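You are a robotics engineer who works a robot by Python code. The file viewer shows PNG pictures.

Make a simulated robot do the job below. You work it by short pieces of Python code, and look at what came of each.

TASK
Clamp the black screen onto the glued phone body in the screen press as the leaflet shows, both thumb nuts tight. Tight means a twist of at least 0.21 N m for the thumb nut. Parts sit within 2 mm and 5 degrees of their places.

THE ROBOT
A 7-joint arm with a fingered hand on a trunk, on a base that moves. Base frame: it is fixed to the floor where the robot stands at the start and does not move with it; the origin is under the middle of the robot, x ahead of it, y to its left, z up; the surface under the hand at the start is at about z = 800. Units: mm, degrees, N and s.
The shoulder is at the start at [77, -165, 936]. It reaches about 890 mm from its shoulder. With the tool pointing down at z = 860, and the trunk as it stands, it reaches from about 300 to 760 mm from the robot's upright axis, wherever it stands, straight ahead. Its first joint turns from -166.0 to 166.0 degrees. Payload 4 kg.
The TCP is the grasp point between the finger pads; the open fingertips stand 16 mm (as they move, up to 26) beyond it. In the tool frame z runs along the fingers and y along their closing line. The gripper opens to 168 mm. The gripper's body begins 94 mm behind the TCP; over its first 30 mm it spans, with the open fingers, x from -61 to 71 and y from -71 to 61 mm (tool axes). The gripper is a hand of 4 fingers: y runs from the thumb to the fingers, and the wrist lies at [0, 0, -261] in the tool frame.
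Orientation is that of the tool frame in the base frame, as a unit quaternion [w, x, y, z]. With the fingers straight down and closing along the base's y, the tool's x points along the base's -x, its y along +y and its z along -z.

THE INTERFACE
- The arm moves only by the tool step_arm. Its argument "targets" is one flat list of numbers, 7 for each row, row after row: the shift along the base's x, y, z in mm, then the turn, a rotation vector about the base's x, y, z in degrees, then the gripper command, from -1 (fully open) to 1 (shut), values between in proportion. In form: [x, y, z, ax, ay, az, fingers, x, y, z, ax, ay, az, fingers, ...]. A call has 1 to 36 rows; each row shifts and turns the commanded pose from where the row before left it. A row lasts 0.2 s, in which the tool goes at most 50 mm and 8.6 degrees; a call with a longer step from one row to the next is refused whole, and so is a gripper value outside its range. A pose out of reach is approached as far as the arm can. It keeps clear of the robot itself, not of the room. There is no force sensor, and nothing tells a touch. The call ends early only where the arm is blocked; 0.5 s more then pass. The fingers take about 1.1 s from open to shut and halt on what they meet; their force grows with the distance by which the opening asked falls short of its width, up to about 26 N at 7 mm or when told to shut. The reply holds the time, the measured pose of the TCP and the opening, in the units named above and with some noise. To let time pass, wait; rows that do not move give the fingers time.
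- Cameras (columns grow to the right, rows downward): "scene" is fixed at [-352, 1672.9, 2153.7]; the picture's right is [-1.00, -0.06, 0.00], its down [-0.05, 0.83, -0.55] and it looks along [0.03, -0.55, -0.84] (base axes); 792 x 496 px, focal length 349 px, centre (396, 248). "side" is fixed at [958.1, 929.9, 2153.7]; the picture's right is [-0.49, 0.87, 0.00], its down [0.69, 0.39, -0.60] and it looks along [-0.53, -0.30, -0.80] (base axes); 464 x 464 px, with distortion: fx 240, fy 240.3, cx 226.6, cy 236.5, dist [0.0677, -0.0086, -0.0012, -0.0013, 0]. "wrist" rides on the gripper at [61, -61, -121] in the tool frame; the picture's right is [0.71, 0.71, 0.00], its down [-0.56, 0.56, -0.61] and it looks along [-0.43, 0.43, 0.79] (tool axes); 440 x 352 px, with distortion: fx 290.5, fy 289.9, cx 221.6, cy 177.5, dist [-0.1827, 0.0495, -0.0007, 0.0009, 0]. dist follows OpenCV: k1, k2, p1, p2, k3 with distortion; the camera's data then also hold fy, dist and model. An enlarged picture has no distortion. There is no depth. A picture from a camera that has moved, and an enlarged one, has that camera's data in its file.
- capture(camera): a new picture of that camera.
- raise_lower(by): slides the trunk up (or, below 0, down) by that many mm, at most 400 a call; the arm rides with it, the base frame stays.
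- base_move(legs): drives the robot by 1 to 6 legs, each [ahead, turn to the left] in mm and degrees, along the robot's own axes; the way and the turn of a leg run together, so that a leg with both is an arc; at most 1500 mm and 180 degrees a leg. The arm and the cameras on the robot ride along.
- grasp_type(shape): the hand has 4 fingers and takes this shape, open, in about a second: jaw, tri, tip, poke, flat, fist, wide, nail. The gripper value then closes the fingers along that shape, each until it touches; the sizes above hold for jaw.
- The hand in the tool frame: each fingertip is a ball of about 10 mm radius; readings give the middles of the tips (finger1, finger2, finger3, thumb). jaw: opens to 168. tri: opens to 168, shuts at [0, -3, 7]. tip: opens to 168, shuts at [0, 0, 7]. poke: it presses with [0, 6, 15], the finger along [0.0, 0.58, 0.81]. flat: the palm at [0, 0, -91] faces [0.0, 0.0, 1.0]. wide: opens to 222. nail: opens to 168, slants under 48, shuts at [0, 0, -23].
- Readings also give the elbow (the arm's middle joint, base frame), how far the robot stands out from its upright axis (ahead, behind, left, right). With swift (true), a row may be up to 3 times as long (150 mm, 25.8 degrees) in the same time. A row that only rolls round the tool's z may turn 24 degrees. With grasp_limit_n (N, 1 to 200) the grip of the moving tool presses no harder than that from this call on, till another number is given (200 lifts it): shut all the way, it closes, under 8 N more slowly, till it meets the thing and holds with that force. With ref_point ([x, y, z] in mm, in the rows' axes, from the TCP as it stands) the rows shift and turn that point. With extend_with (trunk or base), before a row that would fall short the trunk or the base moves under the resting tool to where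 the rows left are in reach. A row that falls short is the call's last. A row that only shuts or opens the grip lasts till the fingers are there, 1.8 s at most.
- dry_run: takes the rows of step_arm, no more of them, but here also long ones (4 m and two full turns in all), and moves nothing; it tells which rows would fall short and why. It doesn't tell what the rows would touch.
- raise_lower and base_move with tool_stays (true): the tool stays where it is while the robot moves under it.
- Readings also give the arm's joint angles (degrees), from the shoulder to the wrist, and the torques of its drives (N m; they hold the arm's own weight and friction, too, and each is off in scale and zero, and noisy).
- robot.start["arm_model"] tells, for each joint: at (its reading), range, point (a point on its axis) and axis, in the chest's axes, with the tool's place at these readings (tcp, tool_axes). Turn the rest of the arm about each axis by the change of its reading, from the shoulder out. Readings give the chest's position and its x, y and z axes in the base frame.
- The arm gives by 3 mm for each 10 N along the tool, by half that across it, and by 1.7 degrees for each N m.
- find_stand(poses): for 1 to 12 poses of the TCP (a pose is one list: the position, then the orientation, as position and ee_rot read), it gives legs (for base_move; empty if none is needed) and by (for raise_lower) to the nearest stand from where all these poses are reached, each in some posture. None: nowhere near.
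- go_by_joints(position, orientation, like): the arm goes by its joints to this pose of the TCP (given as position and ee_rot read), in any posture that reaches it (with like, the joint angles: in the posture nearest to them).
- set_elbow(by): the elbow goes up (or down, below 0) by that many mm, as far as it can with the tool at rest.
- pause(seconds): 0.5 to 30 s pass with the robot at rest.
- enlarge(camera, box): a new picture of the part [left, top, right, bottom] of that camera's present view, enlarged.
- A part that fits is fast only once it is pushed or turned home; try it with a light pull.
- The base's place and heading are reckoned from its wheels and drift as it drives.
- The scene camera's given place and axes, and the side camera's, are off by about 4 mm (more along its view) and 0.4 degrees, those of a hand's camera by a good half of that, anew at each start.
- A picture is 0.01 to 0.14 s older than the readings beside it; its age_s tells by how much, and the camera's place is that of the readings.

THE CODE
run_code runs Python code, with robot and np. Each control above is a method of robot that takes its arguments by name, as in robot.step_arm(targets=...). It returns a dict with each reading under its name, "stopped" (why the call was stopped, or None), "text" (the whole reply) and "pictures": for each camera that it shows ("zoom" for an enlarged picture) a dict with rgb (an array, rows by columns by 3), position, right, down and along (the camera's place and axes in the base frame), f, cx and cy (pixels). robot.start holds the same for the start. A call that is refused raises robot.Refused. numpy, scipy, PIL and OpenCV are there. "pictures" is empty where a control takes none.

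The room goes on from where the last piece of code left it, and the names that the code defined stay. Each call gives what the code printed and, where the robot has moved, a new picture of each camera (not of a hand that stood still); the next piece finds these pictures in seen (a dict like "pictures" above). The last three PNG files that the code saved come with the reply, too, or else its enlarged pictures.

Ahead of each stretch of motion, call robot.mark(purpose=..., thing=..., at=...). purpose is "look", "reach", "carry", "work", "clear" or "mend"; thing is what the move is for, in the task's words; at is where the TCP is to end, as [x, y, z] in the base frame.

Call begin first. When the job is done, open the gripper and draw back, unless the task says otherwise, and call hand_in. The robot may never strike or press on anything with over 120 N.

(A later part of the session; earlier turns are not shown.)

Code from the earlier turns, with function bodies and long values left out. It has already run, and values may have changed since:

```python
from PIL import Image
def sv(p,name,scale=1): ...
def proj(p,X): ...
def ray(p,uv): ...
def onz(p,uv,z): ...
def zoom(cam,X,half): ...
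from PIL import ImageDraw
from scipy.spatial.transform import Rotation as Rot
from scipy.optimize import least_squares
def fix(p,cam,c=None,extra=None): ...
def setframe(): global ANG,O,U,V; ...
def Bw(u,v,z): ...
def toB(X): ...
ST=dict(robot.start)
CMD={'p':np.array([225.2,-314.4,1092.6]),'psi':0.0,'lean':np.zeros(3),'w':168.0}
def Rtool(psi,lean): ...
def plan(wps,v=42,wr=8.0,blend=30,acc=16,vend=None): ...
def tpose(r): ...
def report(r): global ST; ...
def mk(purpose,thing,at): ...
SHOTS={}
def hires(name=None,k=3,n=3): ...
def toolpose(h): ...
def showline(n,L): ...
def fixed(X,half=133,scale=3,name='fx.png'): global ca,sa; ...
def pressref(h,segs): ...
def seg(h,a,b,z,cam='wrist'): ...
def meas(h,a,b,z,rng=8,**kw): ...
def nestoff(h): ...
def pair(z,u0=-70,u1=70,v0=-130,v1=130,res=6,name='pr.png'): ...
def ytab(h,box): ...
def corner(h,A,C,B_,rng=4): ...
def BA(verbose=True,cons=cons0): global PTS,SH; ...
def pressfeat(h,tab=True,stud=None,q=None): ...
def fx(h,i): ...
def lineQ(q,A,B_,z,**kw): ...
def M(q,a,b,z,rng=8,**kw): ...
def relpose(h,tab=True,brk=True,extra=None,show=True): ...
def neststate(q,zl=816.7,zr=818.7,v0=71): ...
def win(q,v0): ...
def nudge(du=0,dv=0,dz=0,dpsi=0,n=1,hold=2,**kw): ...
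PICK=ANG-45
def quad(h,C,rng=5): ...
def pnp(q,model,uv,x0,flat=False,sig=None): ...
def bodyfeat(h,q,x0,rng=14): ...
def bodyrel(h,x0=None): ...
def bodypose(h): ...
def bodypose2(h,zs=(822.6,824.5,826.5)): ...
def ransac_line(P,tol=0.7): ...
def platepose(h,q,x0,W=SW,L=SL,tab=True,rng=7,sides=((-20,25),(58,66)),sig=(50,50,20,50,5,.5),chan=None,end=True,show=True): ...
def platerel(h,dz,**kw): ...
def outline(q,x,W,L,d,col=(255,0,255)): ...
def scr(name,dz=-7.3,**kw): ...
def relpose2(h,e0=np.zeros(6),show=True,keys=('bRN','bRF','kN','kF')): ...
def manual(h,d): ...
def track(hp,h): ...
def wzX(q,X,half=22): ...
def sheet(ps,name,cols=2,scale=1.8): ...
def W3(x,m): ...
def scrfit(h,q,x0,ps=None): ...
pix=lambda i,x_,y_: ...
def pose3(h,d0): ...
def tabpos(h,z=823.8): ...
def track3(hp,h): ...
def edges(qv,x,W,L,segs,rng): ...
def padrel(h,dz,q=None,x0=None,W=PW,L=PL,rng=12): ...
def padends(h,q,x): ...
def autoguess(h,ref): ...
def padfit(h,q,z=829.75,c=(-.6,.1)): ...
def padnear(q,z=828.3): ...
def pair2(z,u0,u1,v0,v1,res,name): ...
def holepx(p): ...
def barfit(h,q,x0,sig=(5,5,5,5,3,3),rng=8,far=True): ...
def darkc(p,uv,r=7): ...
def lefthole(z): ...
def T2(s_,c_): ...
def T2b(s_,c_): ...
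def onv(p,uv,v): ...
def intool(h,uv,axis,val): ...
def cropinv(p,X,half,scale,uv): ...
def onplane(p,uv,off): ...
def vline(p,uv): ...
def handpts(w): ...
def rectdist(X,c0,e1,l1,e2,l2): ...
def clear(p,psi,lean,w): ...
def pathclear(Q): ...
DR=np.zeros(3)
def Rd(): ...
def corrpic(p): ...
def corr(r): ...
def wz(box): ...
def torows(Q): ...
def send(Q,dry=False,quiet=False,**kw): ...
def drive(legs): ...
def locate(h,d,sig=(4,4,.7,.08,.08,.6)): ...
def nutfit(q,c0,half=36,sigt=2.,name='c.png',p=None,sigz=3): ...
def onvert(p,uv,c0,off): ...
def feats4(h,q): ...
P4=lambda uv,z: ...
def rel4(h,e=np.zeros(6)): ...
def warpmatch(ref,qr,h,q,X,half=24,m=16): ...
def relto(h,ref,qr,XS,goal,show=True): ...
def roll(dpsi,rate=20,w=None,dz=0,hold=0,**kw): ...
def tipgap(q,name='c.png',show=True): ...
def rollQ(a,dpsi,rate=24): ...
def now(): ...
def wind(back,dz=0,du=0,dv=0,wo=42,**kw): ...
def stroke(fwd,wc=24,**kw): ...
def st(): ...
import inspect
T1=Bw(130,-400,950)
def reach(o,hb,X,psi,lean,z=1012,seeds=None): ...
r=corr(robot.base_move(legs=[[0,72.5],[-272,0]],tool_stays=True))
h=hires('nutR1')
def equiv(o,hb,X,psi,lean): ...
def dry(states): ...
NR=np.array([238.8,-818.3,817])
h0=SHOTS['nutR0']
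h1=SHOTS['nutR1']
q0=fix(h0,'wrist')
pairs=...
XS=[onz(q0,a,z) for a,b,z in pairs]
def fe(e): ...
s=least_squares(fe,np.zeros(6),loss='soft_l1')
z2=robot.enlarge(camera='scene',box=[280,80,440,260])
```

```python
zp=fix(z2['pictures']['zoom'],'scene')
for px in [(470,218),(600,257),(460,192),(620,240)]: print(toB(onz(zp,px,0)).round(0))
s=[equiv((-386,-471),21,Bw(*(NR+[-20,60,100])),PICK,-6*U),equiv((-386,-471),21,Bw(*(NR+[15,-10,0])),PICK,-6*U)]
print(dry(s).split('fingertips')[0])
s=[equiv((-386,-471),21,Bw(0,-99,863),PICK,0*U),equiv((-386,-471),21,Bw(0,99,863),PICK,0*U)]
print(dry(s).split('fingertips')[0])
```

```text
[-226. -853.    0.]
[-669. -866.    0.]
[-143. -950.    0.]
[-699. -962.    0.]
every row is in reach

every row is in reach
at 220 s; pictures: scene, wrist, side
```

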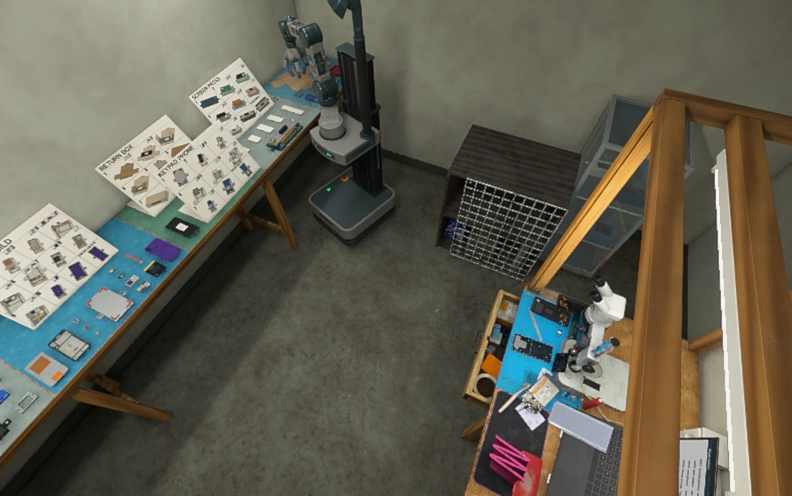

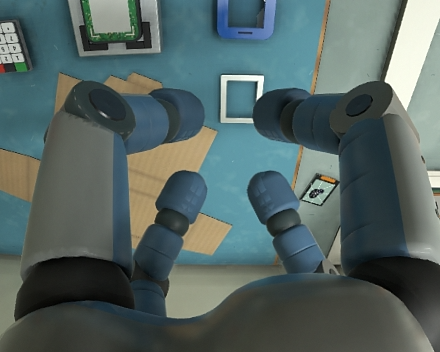

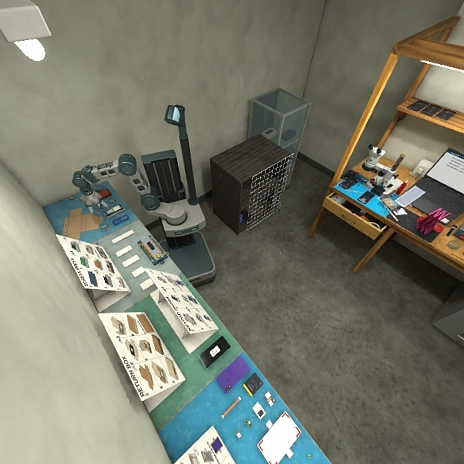

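```python
mk('reach','right thumb nut',T1)
r=corr(robot.base_move(legs=[[-305,0],[0,-50]],tool_stays=True)); print(r['text']); report(r)
h=hires('nutR2'); sv(h,'a.png')
```

```text
time: 234.5
position: [398.3, -366.7, 948.4]
ee_rot: [0.001, 0.534, 0.845, 0.002]
width: 41.6
shape: jaw
fingertips: [[29.2, -0.4, 6.5], [-0.1, 30.3, 5.9], [-30.5, -0.1, 7.0], [0.0, -30.3, 6.5]]
joint angles: [57.9, -59.2, 7.8, 100.7, -0.4, 71.3, -23.0]
joint torques: [-0.01, -0.3, -10.53, -6.21, -0.02, 0.04, -0.01]
elbow: [115.6, -377.8, 1266.2]
trunk travel left (down, up): [-495.0, 95.0]
robot x, y, heading: [-108.3, -239.0, 0.6]
stands out: [579.0, 263.0, 267.0, 267.0]
chest position: [-106.2, -240.4, 1011.1]
chest axes: [[0.9999, 0.0133, 0.0001], [-0.0133, 0.9999, 0.0], [-0.0001, 0.0, 1.0]]
t 234.5 stop None | B [ 146.  -392.3  948.4] err [16.   7.7 -1.6] psi -64.58 / -66.41 lean [ 0.13 -0.22  0.  ] w 41.6
  q [57.9, -59.2, 7.8, 100.7, -0.4, 71.3, -23.0] tau [-0.01, -0.3, -10.53, -6.21, -0.02, 0.04, -0.01] chest [-106.2, -240.4, 1011.1]
  tips [[29.2, -0.4, 6.5], [-0.1, 30.3, 5.9], [-30.5, -0.1, 7.0], [0.0, -30.3, 6.5]]
at 235 s; pictures: scene, wrist, side, a.png
```

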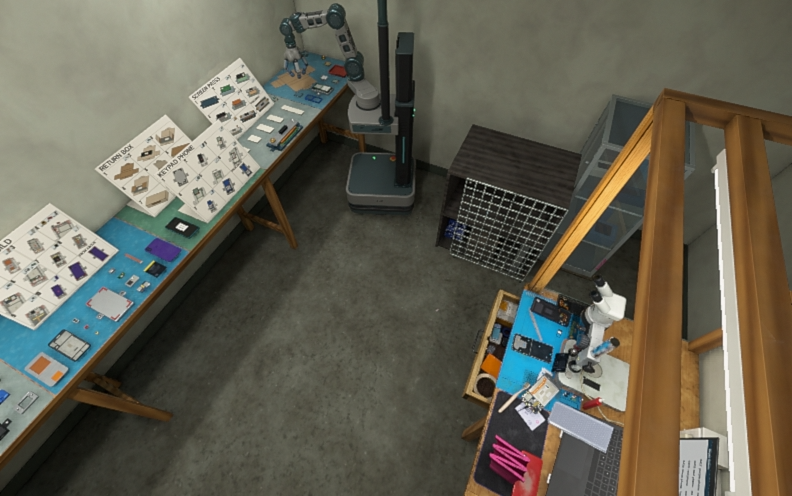

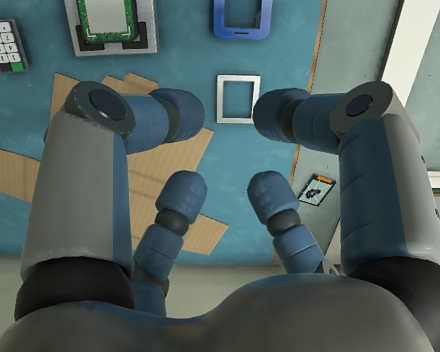

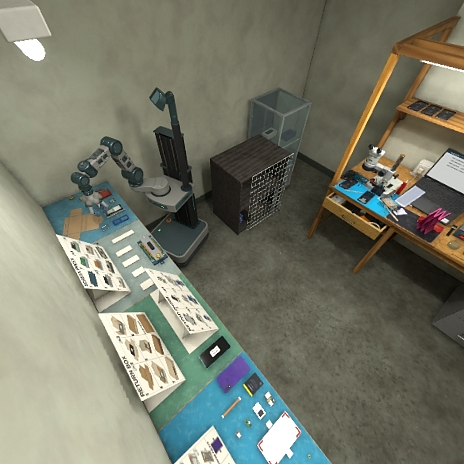

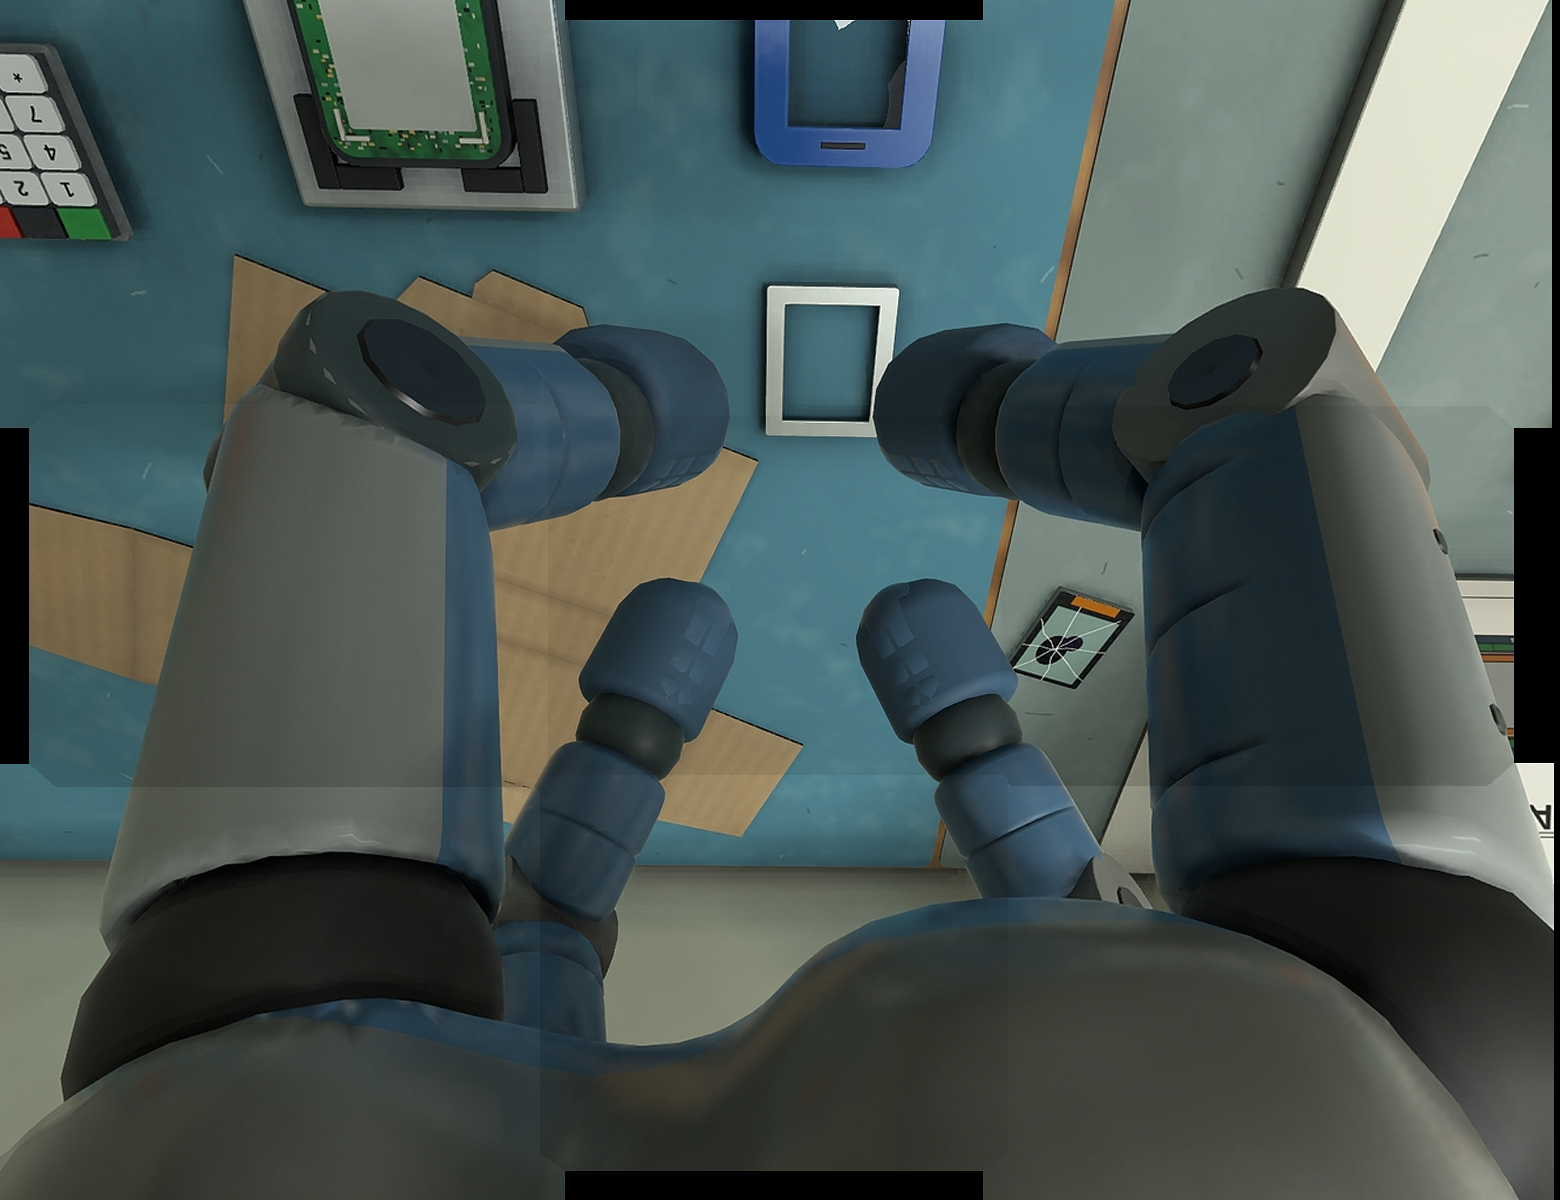

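```python
h2=SHOTS['nutR2']
px2=[(235,254),(758,461),(803,745),(742,836),(493,269),(767,285),(766,435),(899,288),(305,207),(578,210),(1056,649),(1076,688)]
def fe(e): return np.r_[(proj(fix(h2,'wrist',None,e),XS)-np.array(px2)).ravel(),e/np.array([20,20,1,.1,.1,5])]
s=least_squares(fe,np.zeros(6),loss='soft_l1'); e=s.x; print(e.round(2),s.fun[:-6].round(1))
q2=fix(h2,'wrist',None,e); cam=np.array(fix(h2,'wrist')['position'])
ang=e[5]; t=cam[:2]+e[:2]-Rot.from_euler('z',ang,degrees=True).apply(cam)[:2]
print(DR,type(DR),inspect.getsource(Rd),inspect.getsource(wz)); print(t,ang)
print('tool true',toB(toolpose(q2)[0]) ,toB(Rot.from_euler('z',ang,degrees=True).apply(toolpose(h2)[0])+np.r_[t,0]))
```

```text
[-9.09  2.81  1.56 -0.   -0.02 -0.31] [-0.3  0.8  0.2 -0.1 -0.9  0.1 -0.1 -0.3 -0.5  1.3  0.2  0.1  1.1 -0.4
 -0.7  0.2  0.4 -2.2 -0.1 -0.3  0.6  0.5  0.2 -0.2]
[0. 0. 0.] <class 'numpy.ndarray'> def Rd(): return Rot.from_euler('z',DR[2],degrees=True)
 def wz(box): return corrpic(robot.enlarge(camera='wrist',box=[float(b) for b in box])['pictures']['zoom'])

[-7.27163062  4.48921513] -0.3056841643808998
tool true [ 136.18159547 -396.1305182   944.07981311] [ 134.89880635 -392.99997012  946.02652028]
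at 235 s; pictures: none, as the robot has not moved
```

```python
DR[:]=[t[0],t[1],ang]
raw=dict(ST); raw['position']=ST['odo']; rr=corr(raw); psi,ln=tpose(rr)
CMD.update(p=np.array(rr['position'])+[0,0,1.0],psi=psi,lean=np.zeros(3),w=42.); print(toB(CMD['p']),psi)
P1=Bw(232,-778,895)
Q=plan([dict(p=P1,psi=PICK,lean=-6*U)],v=42,acc=16); print(len(Q),pathclear(Q))
mk('reach','right thumb nut',P1)
send(Q)
h=hires('nutR3'); sv(h,'a.png')
```

```text
[ 136.57056146 -393.42991145  949.4       ] -64.8875808751729
13 {'ret': 697.8, 'press': 172.2, 'key': 604.0, 'wall': 42.1, 'back': 145.0}
t 237.4 stop None | B [ 231.6 -776.2  893.1] err [-0.4  1.8 -1.9] psi -66.29 / -66.41 lean [-5.26  1.81  0.  ] w 41.6
  q [68.5, -25.4, 40.9, 62.9, 17.8, 73.1, -83.6] tau [0.22, -0.53, -16.93, -6.46, 0.23, -0.1, -0.04] chest [-106.0, -240.6, 1010.6]
  tips [[29.2, -0.4, 6.5], [-0.1, 30.3, 5.9], [-30.5, -0.1, 7.0], [0.0, -30.3, 6.5]]
at 237 s; pictures: scene, wrist, side, a.png
```

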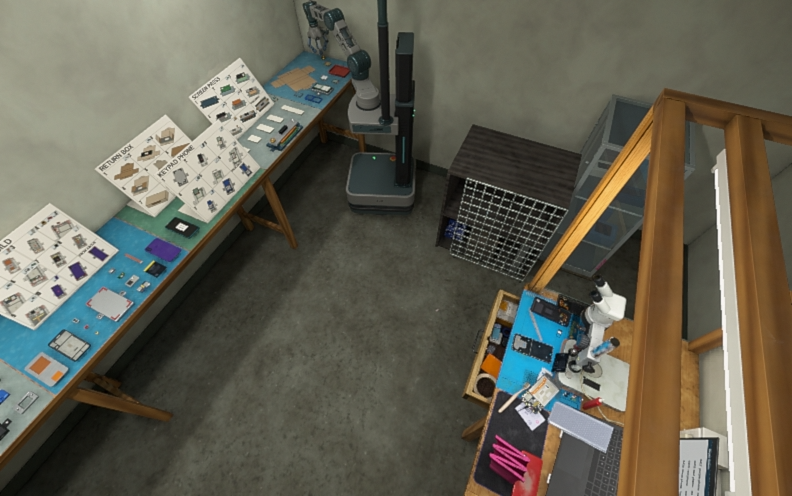

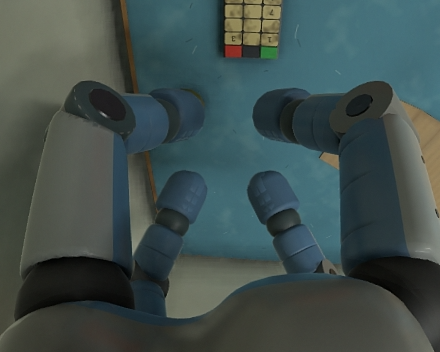

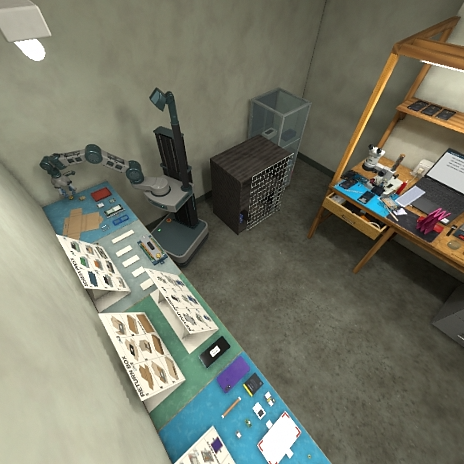

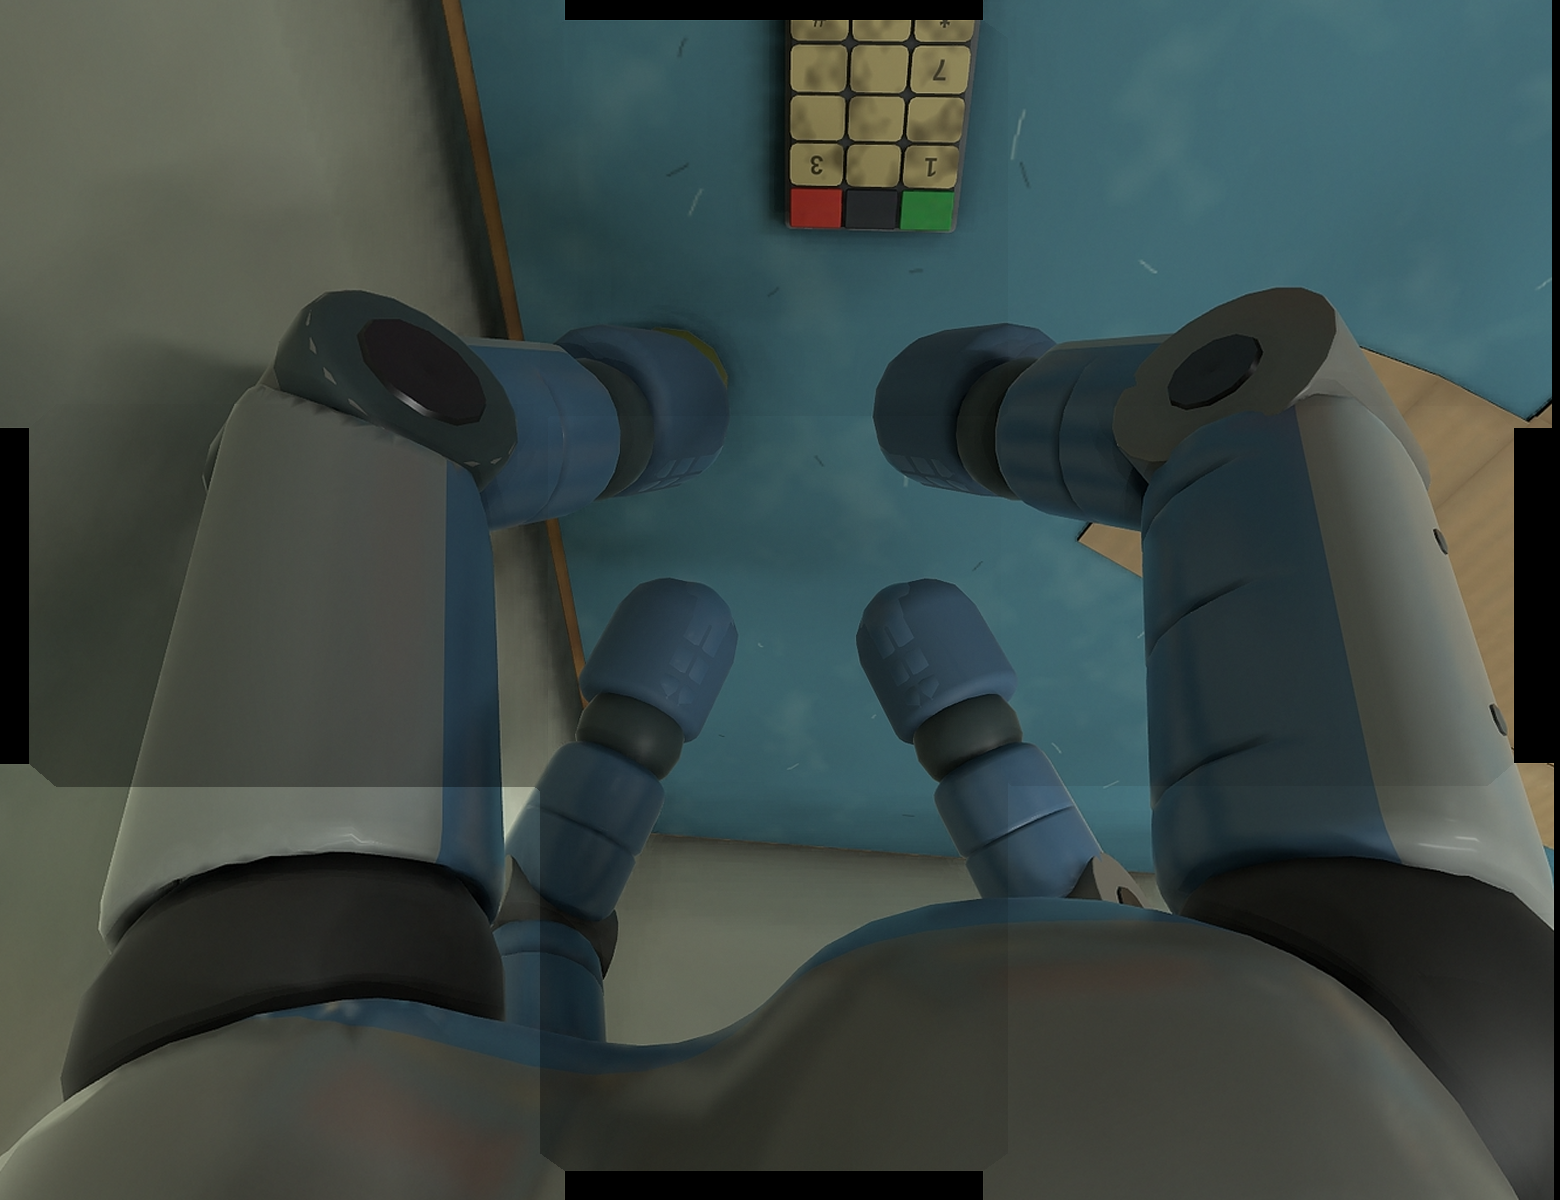

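```python
q=fix(h,'wrist')
for px in [(442,0),(476,180),(510,338),(546,522),(581,705)]: print('edge',toB(onz(q,px,795)).round(1))
for px in [(461,0),(524,338),(560,520)]: print('mat',toB(onz(q,px,797)).round(1))
for px in [(787,230),(955,232)]: print('keypad',toB(onz(q,px,802)).round(1))
print(proj(q,[Bw(238.8,-818.3,812)]))
for px in [(680,330),(712,347),(727,378)]: print('nut rim',toB(onz(q,px,803)).round(1))
for w_ in(36,40,42):
    for ln in(0,4,6,8,10): print(w_,ln,clear(Bw(238.8,-818.3,817),PICK,-ln*U,w_)['wall'],end=' | ')
    print()
fixed(Bw(238,-800,900),half=133,scale=3)
p=wzX(q,Bw(215,-872,796),40); sv(p,'c.png',2)
```

```text
edge [ 159.8 -862.8  795. ]
edge [ 194.9 -863.1  795. ]
edge [ 233.2 -862.4  795. ]
edge [ 290.6 -862.3  795. ]
edge [ 368.7 -862.6  795. ]
mat [ 159.7 -857.8  797. ]
mat [ 232.2 -857.7  797. ]
mat [ 288.3 -857.   797. ]
keypad [ 202.3 -788.8  802. ]
keypad [ 201.7 -750.8  802. ]
[[663.9373368  392.64254869]]
nut rim [ 226.2 -815.1  803. ]
nut rim [ 230.3 -807.3  803. ]
nut rim [ 238.3 -803.8  803. ]
36 0 -6.3 | 36 4 1.3 | 36 6 2.9 | 36 8 4.5 | 36 10 6.3 | 
40 0 -6.3 | 40 4 0.5 | 40 6 2.1 | 40 8 3.8 | 40 10 5.5 | 
42 0 -6.3 | 42 4 0.1 | 42 6 1.8 | 42 8 3.4 | 42 10 5.2 |
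at 237 s; pictures: fx.png, c.png
```

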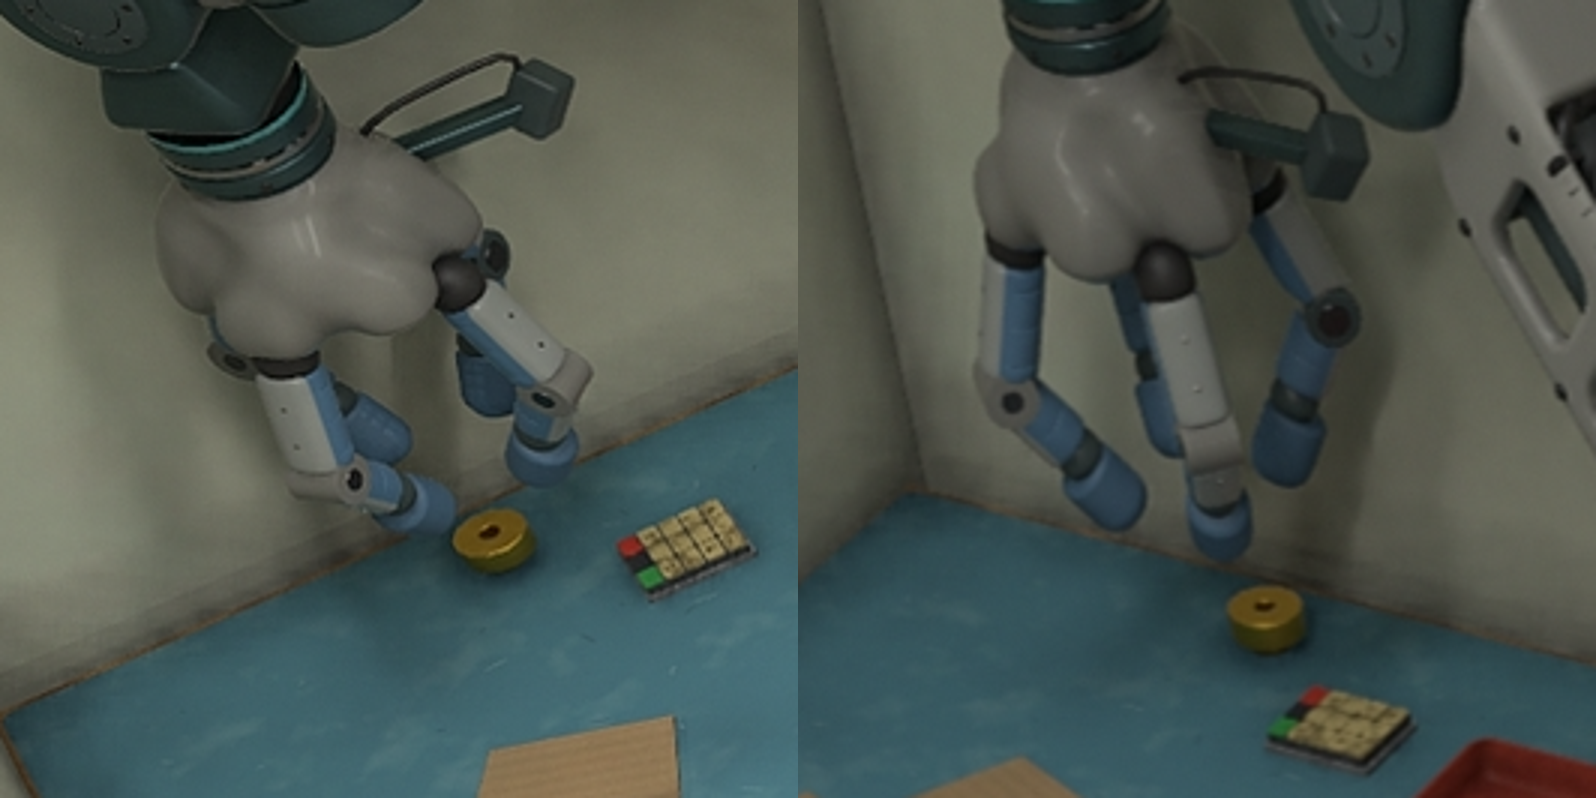

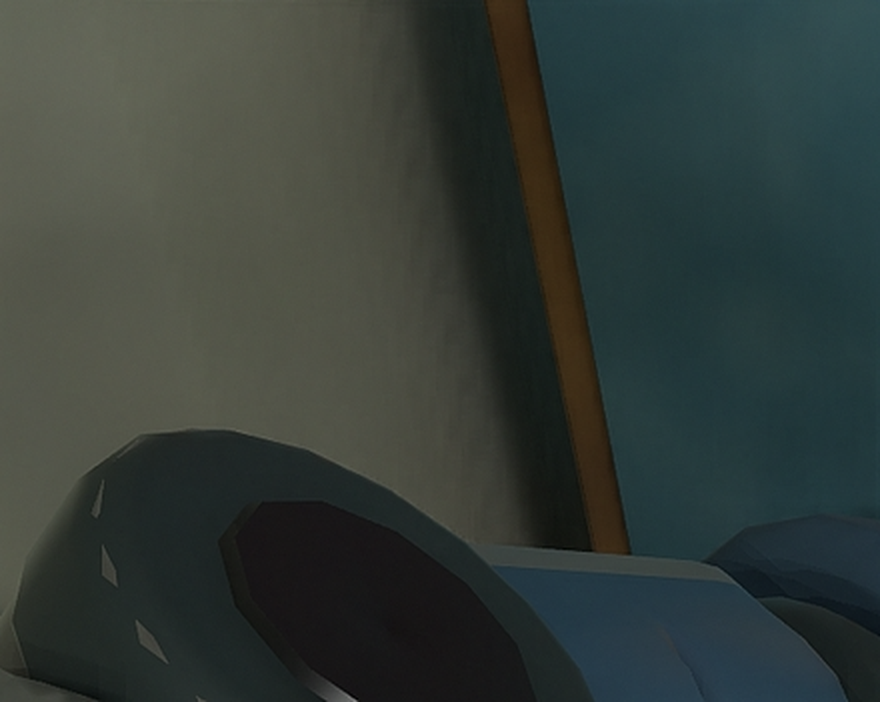

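```python
for px in [(652,832),(960,858)]: print('back mat',toB(onz(q,px,797)).round(1))
print(proj(q,[Bw(441,-876,z) for z in(760,795,830,860,900,950)]).round(0))
p=wzX(q,Bw(441,-876,810),70)
im=p['rgb'].astype(np.float32); im=np.clip((im-40)*3,0,255).astype(np.uint8); I=Image.fromarray(im).resize((1100,880),Image.BICUBIC); d=ImageDraw.Draw(I)
for vv,col in((-876,(255,0,255)),(-866,(0,255,0))):
    for a in proj(p,[Bw(441,vv,z) for z in range(740,960,10)])*2.5: d.ellipse([a[0]-2,a[1]-2,a[0]+2,a[1]+2],fill=col)
I.save('c.png')
out=Image.new('RGB',(1700,1000))
for k,cam in enumerate(('side','scene')):
    zq=fix(zoom(cam,Bw(441,-876,880),38.6 if cam=='side' else 41.3),cam)
    im=np.clip((zq['rgb'].astype(np.float32)-40)*2.5,0,255).astype(np.uint8); c=proj(zq,[Bw(441,-876,880)])[0]
    I=Image.fromarray(im).resize((im.shape[1]*3,im.shape[0]*3),Image.BICUBIC); d=ImageDraw.Draw(I)
    for a in proj(zq,[Bw(441,-876,z) for z in range(790,1100,30)])*3: d.ellipse([a[0]-2,a[1]-2,a[0]+2,a[1]+2],fill=(255,0,255))
    for a in proj(zq,[Bw(u_,-862.6,795) for u_ in range(130,430,30)])*3: d.ellipse([a[0]-2,a[1]-2,a[0]+2,a[1]+2],fill=(0,255,0))
    out.paste(I.crop((int(c[0]*3-425),int(c[1]*3-500),int(c[0]*3+425),int(c[1]*3+500))),(850*k,0))
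out.save('b.png')
```

```text
back mat [ 436.8 -842.5  797. ]
back mat [ 437.6 -719.3  797. ]
[[ 596.  763.]
 [ 574.  828.]
 [ 548.  903.]
 [ 522.  979.]
 [ 481. 1099.]
 [ 414. 1295.]]
Traceback (most recent call last):
  File "code169", line 10, in <module>
    zq=fix(zoom(cam,Bw(441,-876,880),38.6 if cam=='side' else 41.3),cam)
           ~~~~^^^^^^^^^^^^^^^^^^^^^^^^^^^^^^^^^^^^^^^^^^^^^^^^^^^^
  File "code4", line 7, in zoom
    return robot.enlarge(camera=cam,box=[float(b) for b in box])['pictures']['zoom']
           ~~~~~~~~~~~~~^^^^^^^^^^^^^^^^^^^^^^^^^^^^^^^^^^^^^^^^
Refused: -4.21616654869846 is not a number from 0 to 464
at 237 s; pictures: c.png
```

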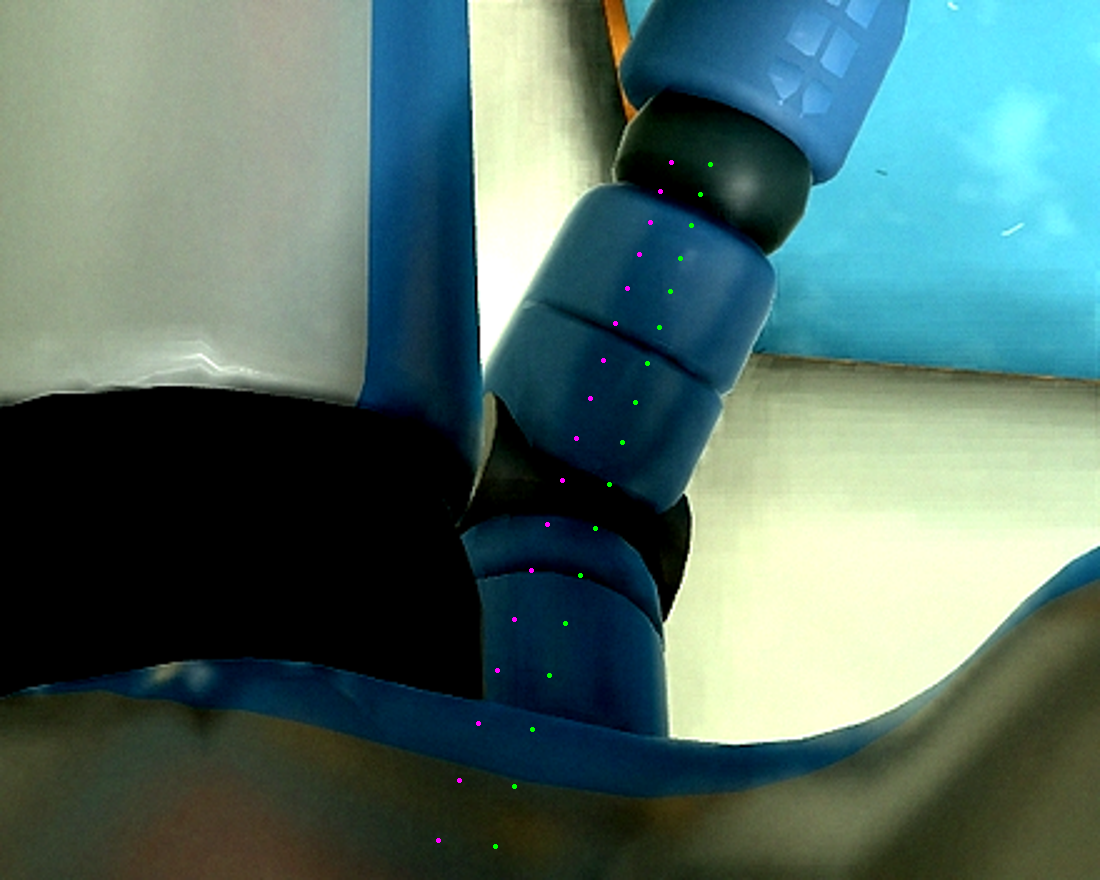

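```python
zs=fix(robot.enlarge(camera='side',box=[0,140,77.3,217.3])['pictures']['zoom'],'side')
zc=fix(robot.enlarge(camera='scene',box=[240,0,372,82.6])['pictures']['zoom'],'scene')
out=Image.new('RGB',(1700,1000)); OFF=[]
for k,zq in enumerate((zs,zc)):
    im=np.clip((zq['rgb'].astype(np.float32)-40)*2.5,0,255).astype(np.uint8); c=proj(zq,[Bw(441,-876,900)])[0]
    I=Image.fromarray(im).resize((im.shape[1]*3,im.shape[0]*3),Image.BICUBIC); d=ImageDraw.Draw(I)
    for a in proj(zq,[Bw(442,-862.6,z) for z in range(795,1200,40)])*3: d.ellipse([a[0]-2,a[1]-2,a[0]+2,a[1]+2],fill=(255,0,255))
    for a in proj(zq,[Bw(u_,-862.6,795) for u_ in range(130,430,30)]+[Bw(442,v_,795) for v_ in range(-840,-600,30)])*3: d.ellipse([a[0]-2,a[1]-2,a[0]+2,a[1]+2],fill=(0,255,0))
    o=(int(c[0]*3-425),int(c[1]*3-600)); OFF.append(o); out.paste(I.crop((o[0],o[1],o[0]+850,o[1]+1000)),(850*k,0))
out.save('b.png'); print(OFF, toB(zs['position']),toB(zc['position']))
```

```text
[(128, 408), (676, 22)] [ 192.87666589 1019.45758847 2149.91196361] [-1297.24735811  1232.95299286  2155.62455993]
at 237 s; pictures: b.png
```

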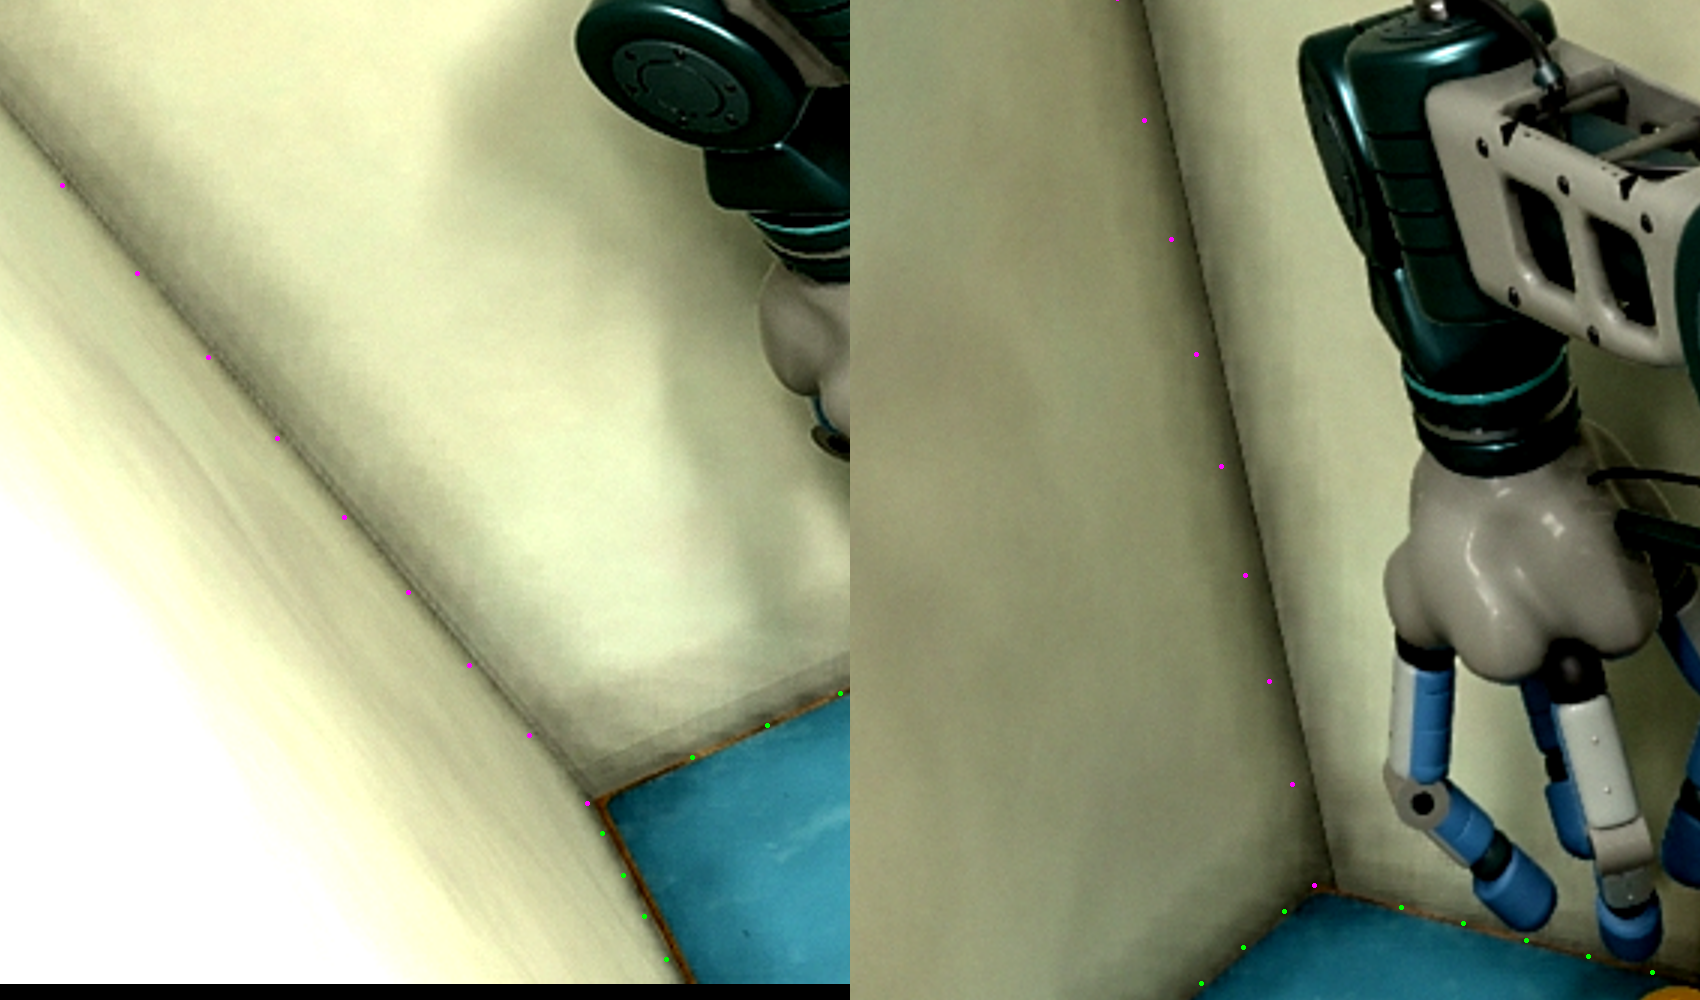

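```python
tp,Rt=toolpose(h); off=toB(CMD['p'])-toB(tp); print('tool',toB(tp).round(1),'off',off.round(1))
P2=Bw(*(np.array([238.8,-811.5,853.5])+off))
Q=plan([dict(p=P2,lean=-5.3*U,w=41)],v=24,acc=12,vend=8); print(len(Q),pathclear(Q))
mk('reach','right thumb nut',P2)
send(np.r_[Q,Q[-1:]])
h=hires('nutR4'); sv(h,'a.png'); q=fix(h,'wrist'); tp,Rt=toolpose(h); print('tool',toB(tp).round(1),'axis',(-Rt[:,2]@np.array([U,V,[0,0,1]]).T).round(3))
x=nutfit(q,[238.8,-818.3,811.7],sigz=1)
```

```text
tool [ 230.9 -778.6  891.8] off [1.1 0.6 3.2]
5 {'ret': 1052.7, 'press': 484.1, 'key': 966.4, 'wall': 8.8, 'back': 137.1}
t 238.8 stop None | B [ 240.2 -810.3  855.9] err [ 0.2  0.6 -0.8] psi -66.29 / -66.41 lean [-4.94  1.87  0.  ] w 41.6
  q [68.0, -21.0, 48.7, 56.7, 15.1, 71.7, -84.7] tau [-0.45, 0.29, -17.51, -6.83, 0.2, 0.02, -0.04] chest [-106.2, -240.5, 1010.6]
  tips [[29.2, -0.4, 6.5], [-0.1, 30.3, 5.9], [-30.5, -0.1, 7.0], [0.0, -30.3, 6.5]]
tool [ 238.6 -810.4  855.1] axis [-0.001  0.09   0.996]
nut top [ 241.56 -817.69  812.05] corner at 10.1 axis tilt u,v [-0.1  0.1] n 70 rms 0.33
at 239 s; pictures: scene, wrist, side, a.png, c.png
```

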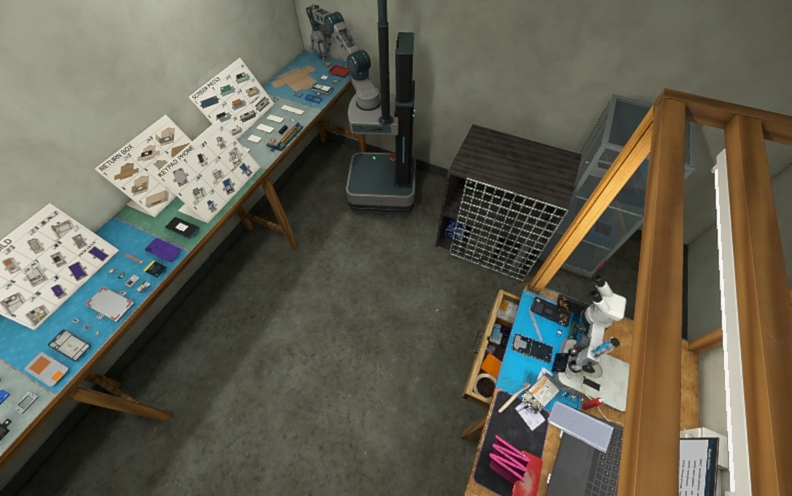

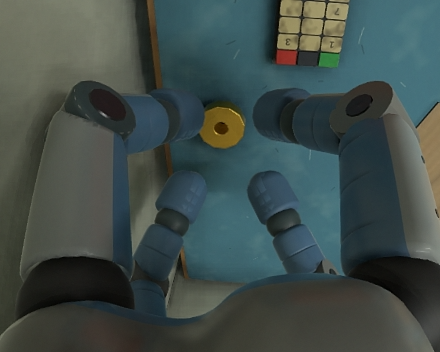

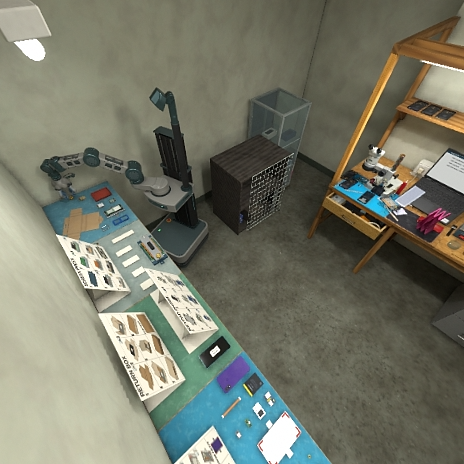

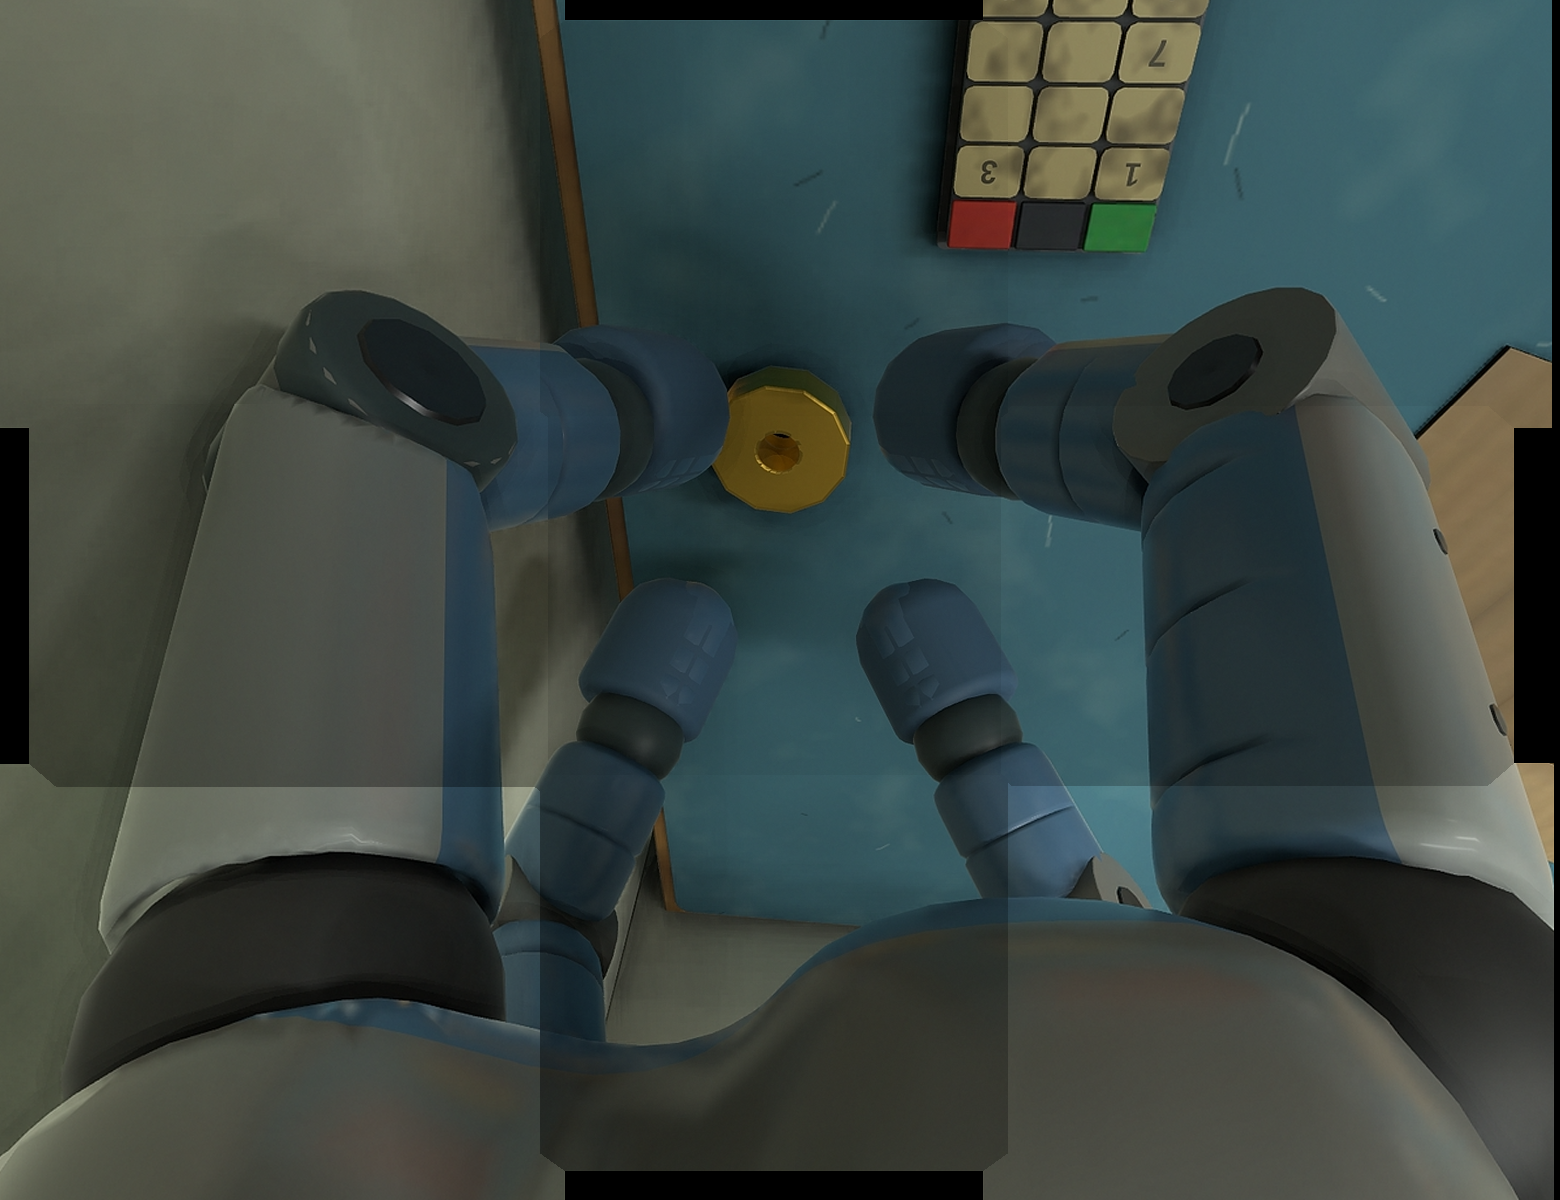

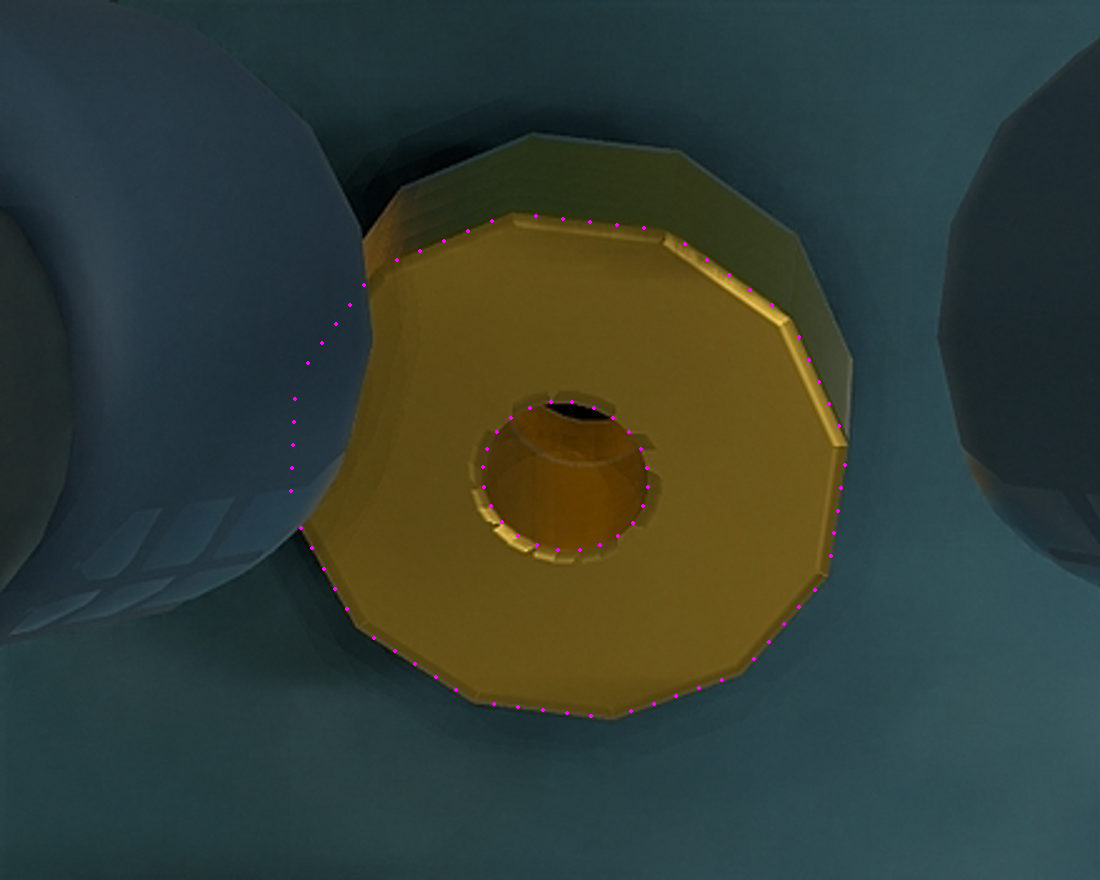

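```python
for px in [(627,925),(606,1022)]:
    o,d=ray(q,px); ob=toB(o); db=toB(o+d)-ob; print('corner',(ob+db*(443-ob[0])/db[0]).round(1))
print('bench corner',toB(onz(q,(666,909),795)).round(1))
D=np.array([241.5,-815.8,819.0])-toB(tp); print(D)
P3=CMD['p']+D[0]*U+D[1]*V+[0,0,D[2]]
Q=plan([dict(p=P3)],v=16,acc=10,vend=4); print(len(Q),pathclear(Q))
mk('reach','right thumb nut',P3)
send(np.r_[Q,Q[-1:]])
h=hires('nutR5'); sv(h,'a.png'); q=fix(h,'wrist'); tp,Rt=toolpose(h); print('tool',toB(tp).round(1),'axis',(-Rt[:,2]@np.array([U,V,[0,0,1]]).T).round(3))
x=nutfit(q,[241.5,-817.7,812],sigz=1); print('nut-tool',(x[:3]-toB(tp)).round(2))
```

```text
corner [ 443.  -874.   801.5]
corner [ 443.  -872.9  837.1]
bench corner [ 441.1 -860.7  795. ]
[  2.90693331  -5.42671275 -36.06608408]
5 {'ret': 1084.5, 'press': 514.3, 'key': 1000.5, 'wall': 3.3, 'back': 134.2}
t 239.9 stop None | B [ 242.  -815.3  820.8] err [-0.9  1.   0.2] psi -66.29 / -66.41 lean [-4.94  1.87  0.  ] w 41.6
  q [68.1, -20.5, 52.3, 57.4, 12.3, 67.5, -82.4] tau [0.29, -0.06, -17.78, -6.24, 0.08, -0.11, 0.0] chest [-106.2, -240.5, 1010.6]
  tips [[29.2, -0.4, 6.5], [-0.1, 30.3, 5.9], [-30.5, -0.1, 7.0], [0.0, -30.3, 6.5]]
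tool [ 241.9 -816.   817.7] axis [0.    0.092 0.996]
nut top [ 241.49 -817.93  810.44] corner at 10.0 axis tilt u,v [ 0.3 -0.2] n 81 rms 0.33
nut-tool [-0.38 -1.89 -7.24]
at 240 s; pictures: scene, wrist, side, a.png, c.png
```

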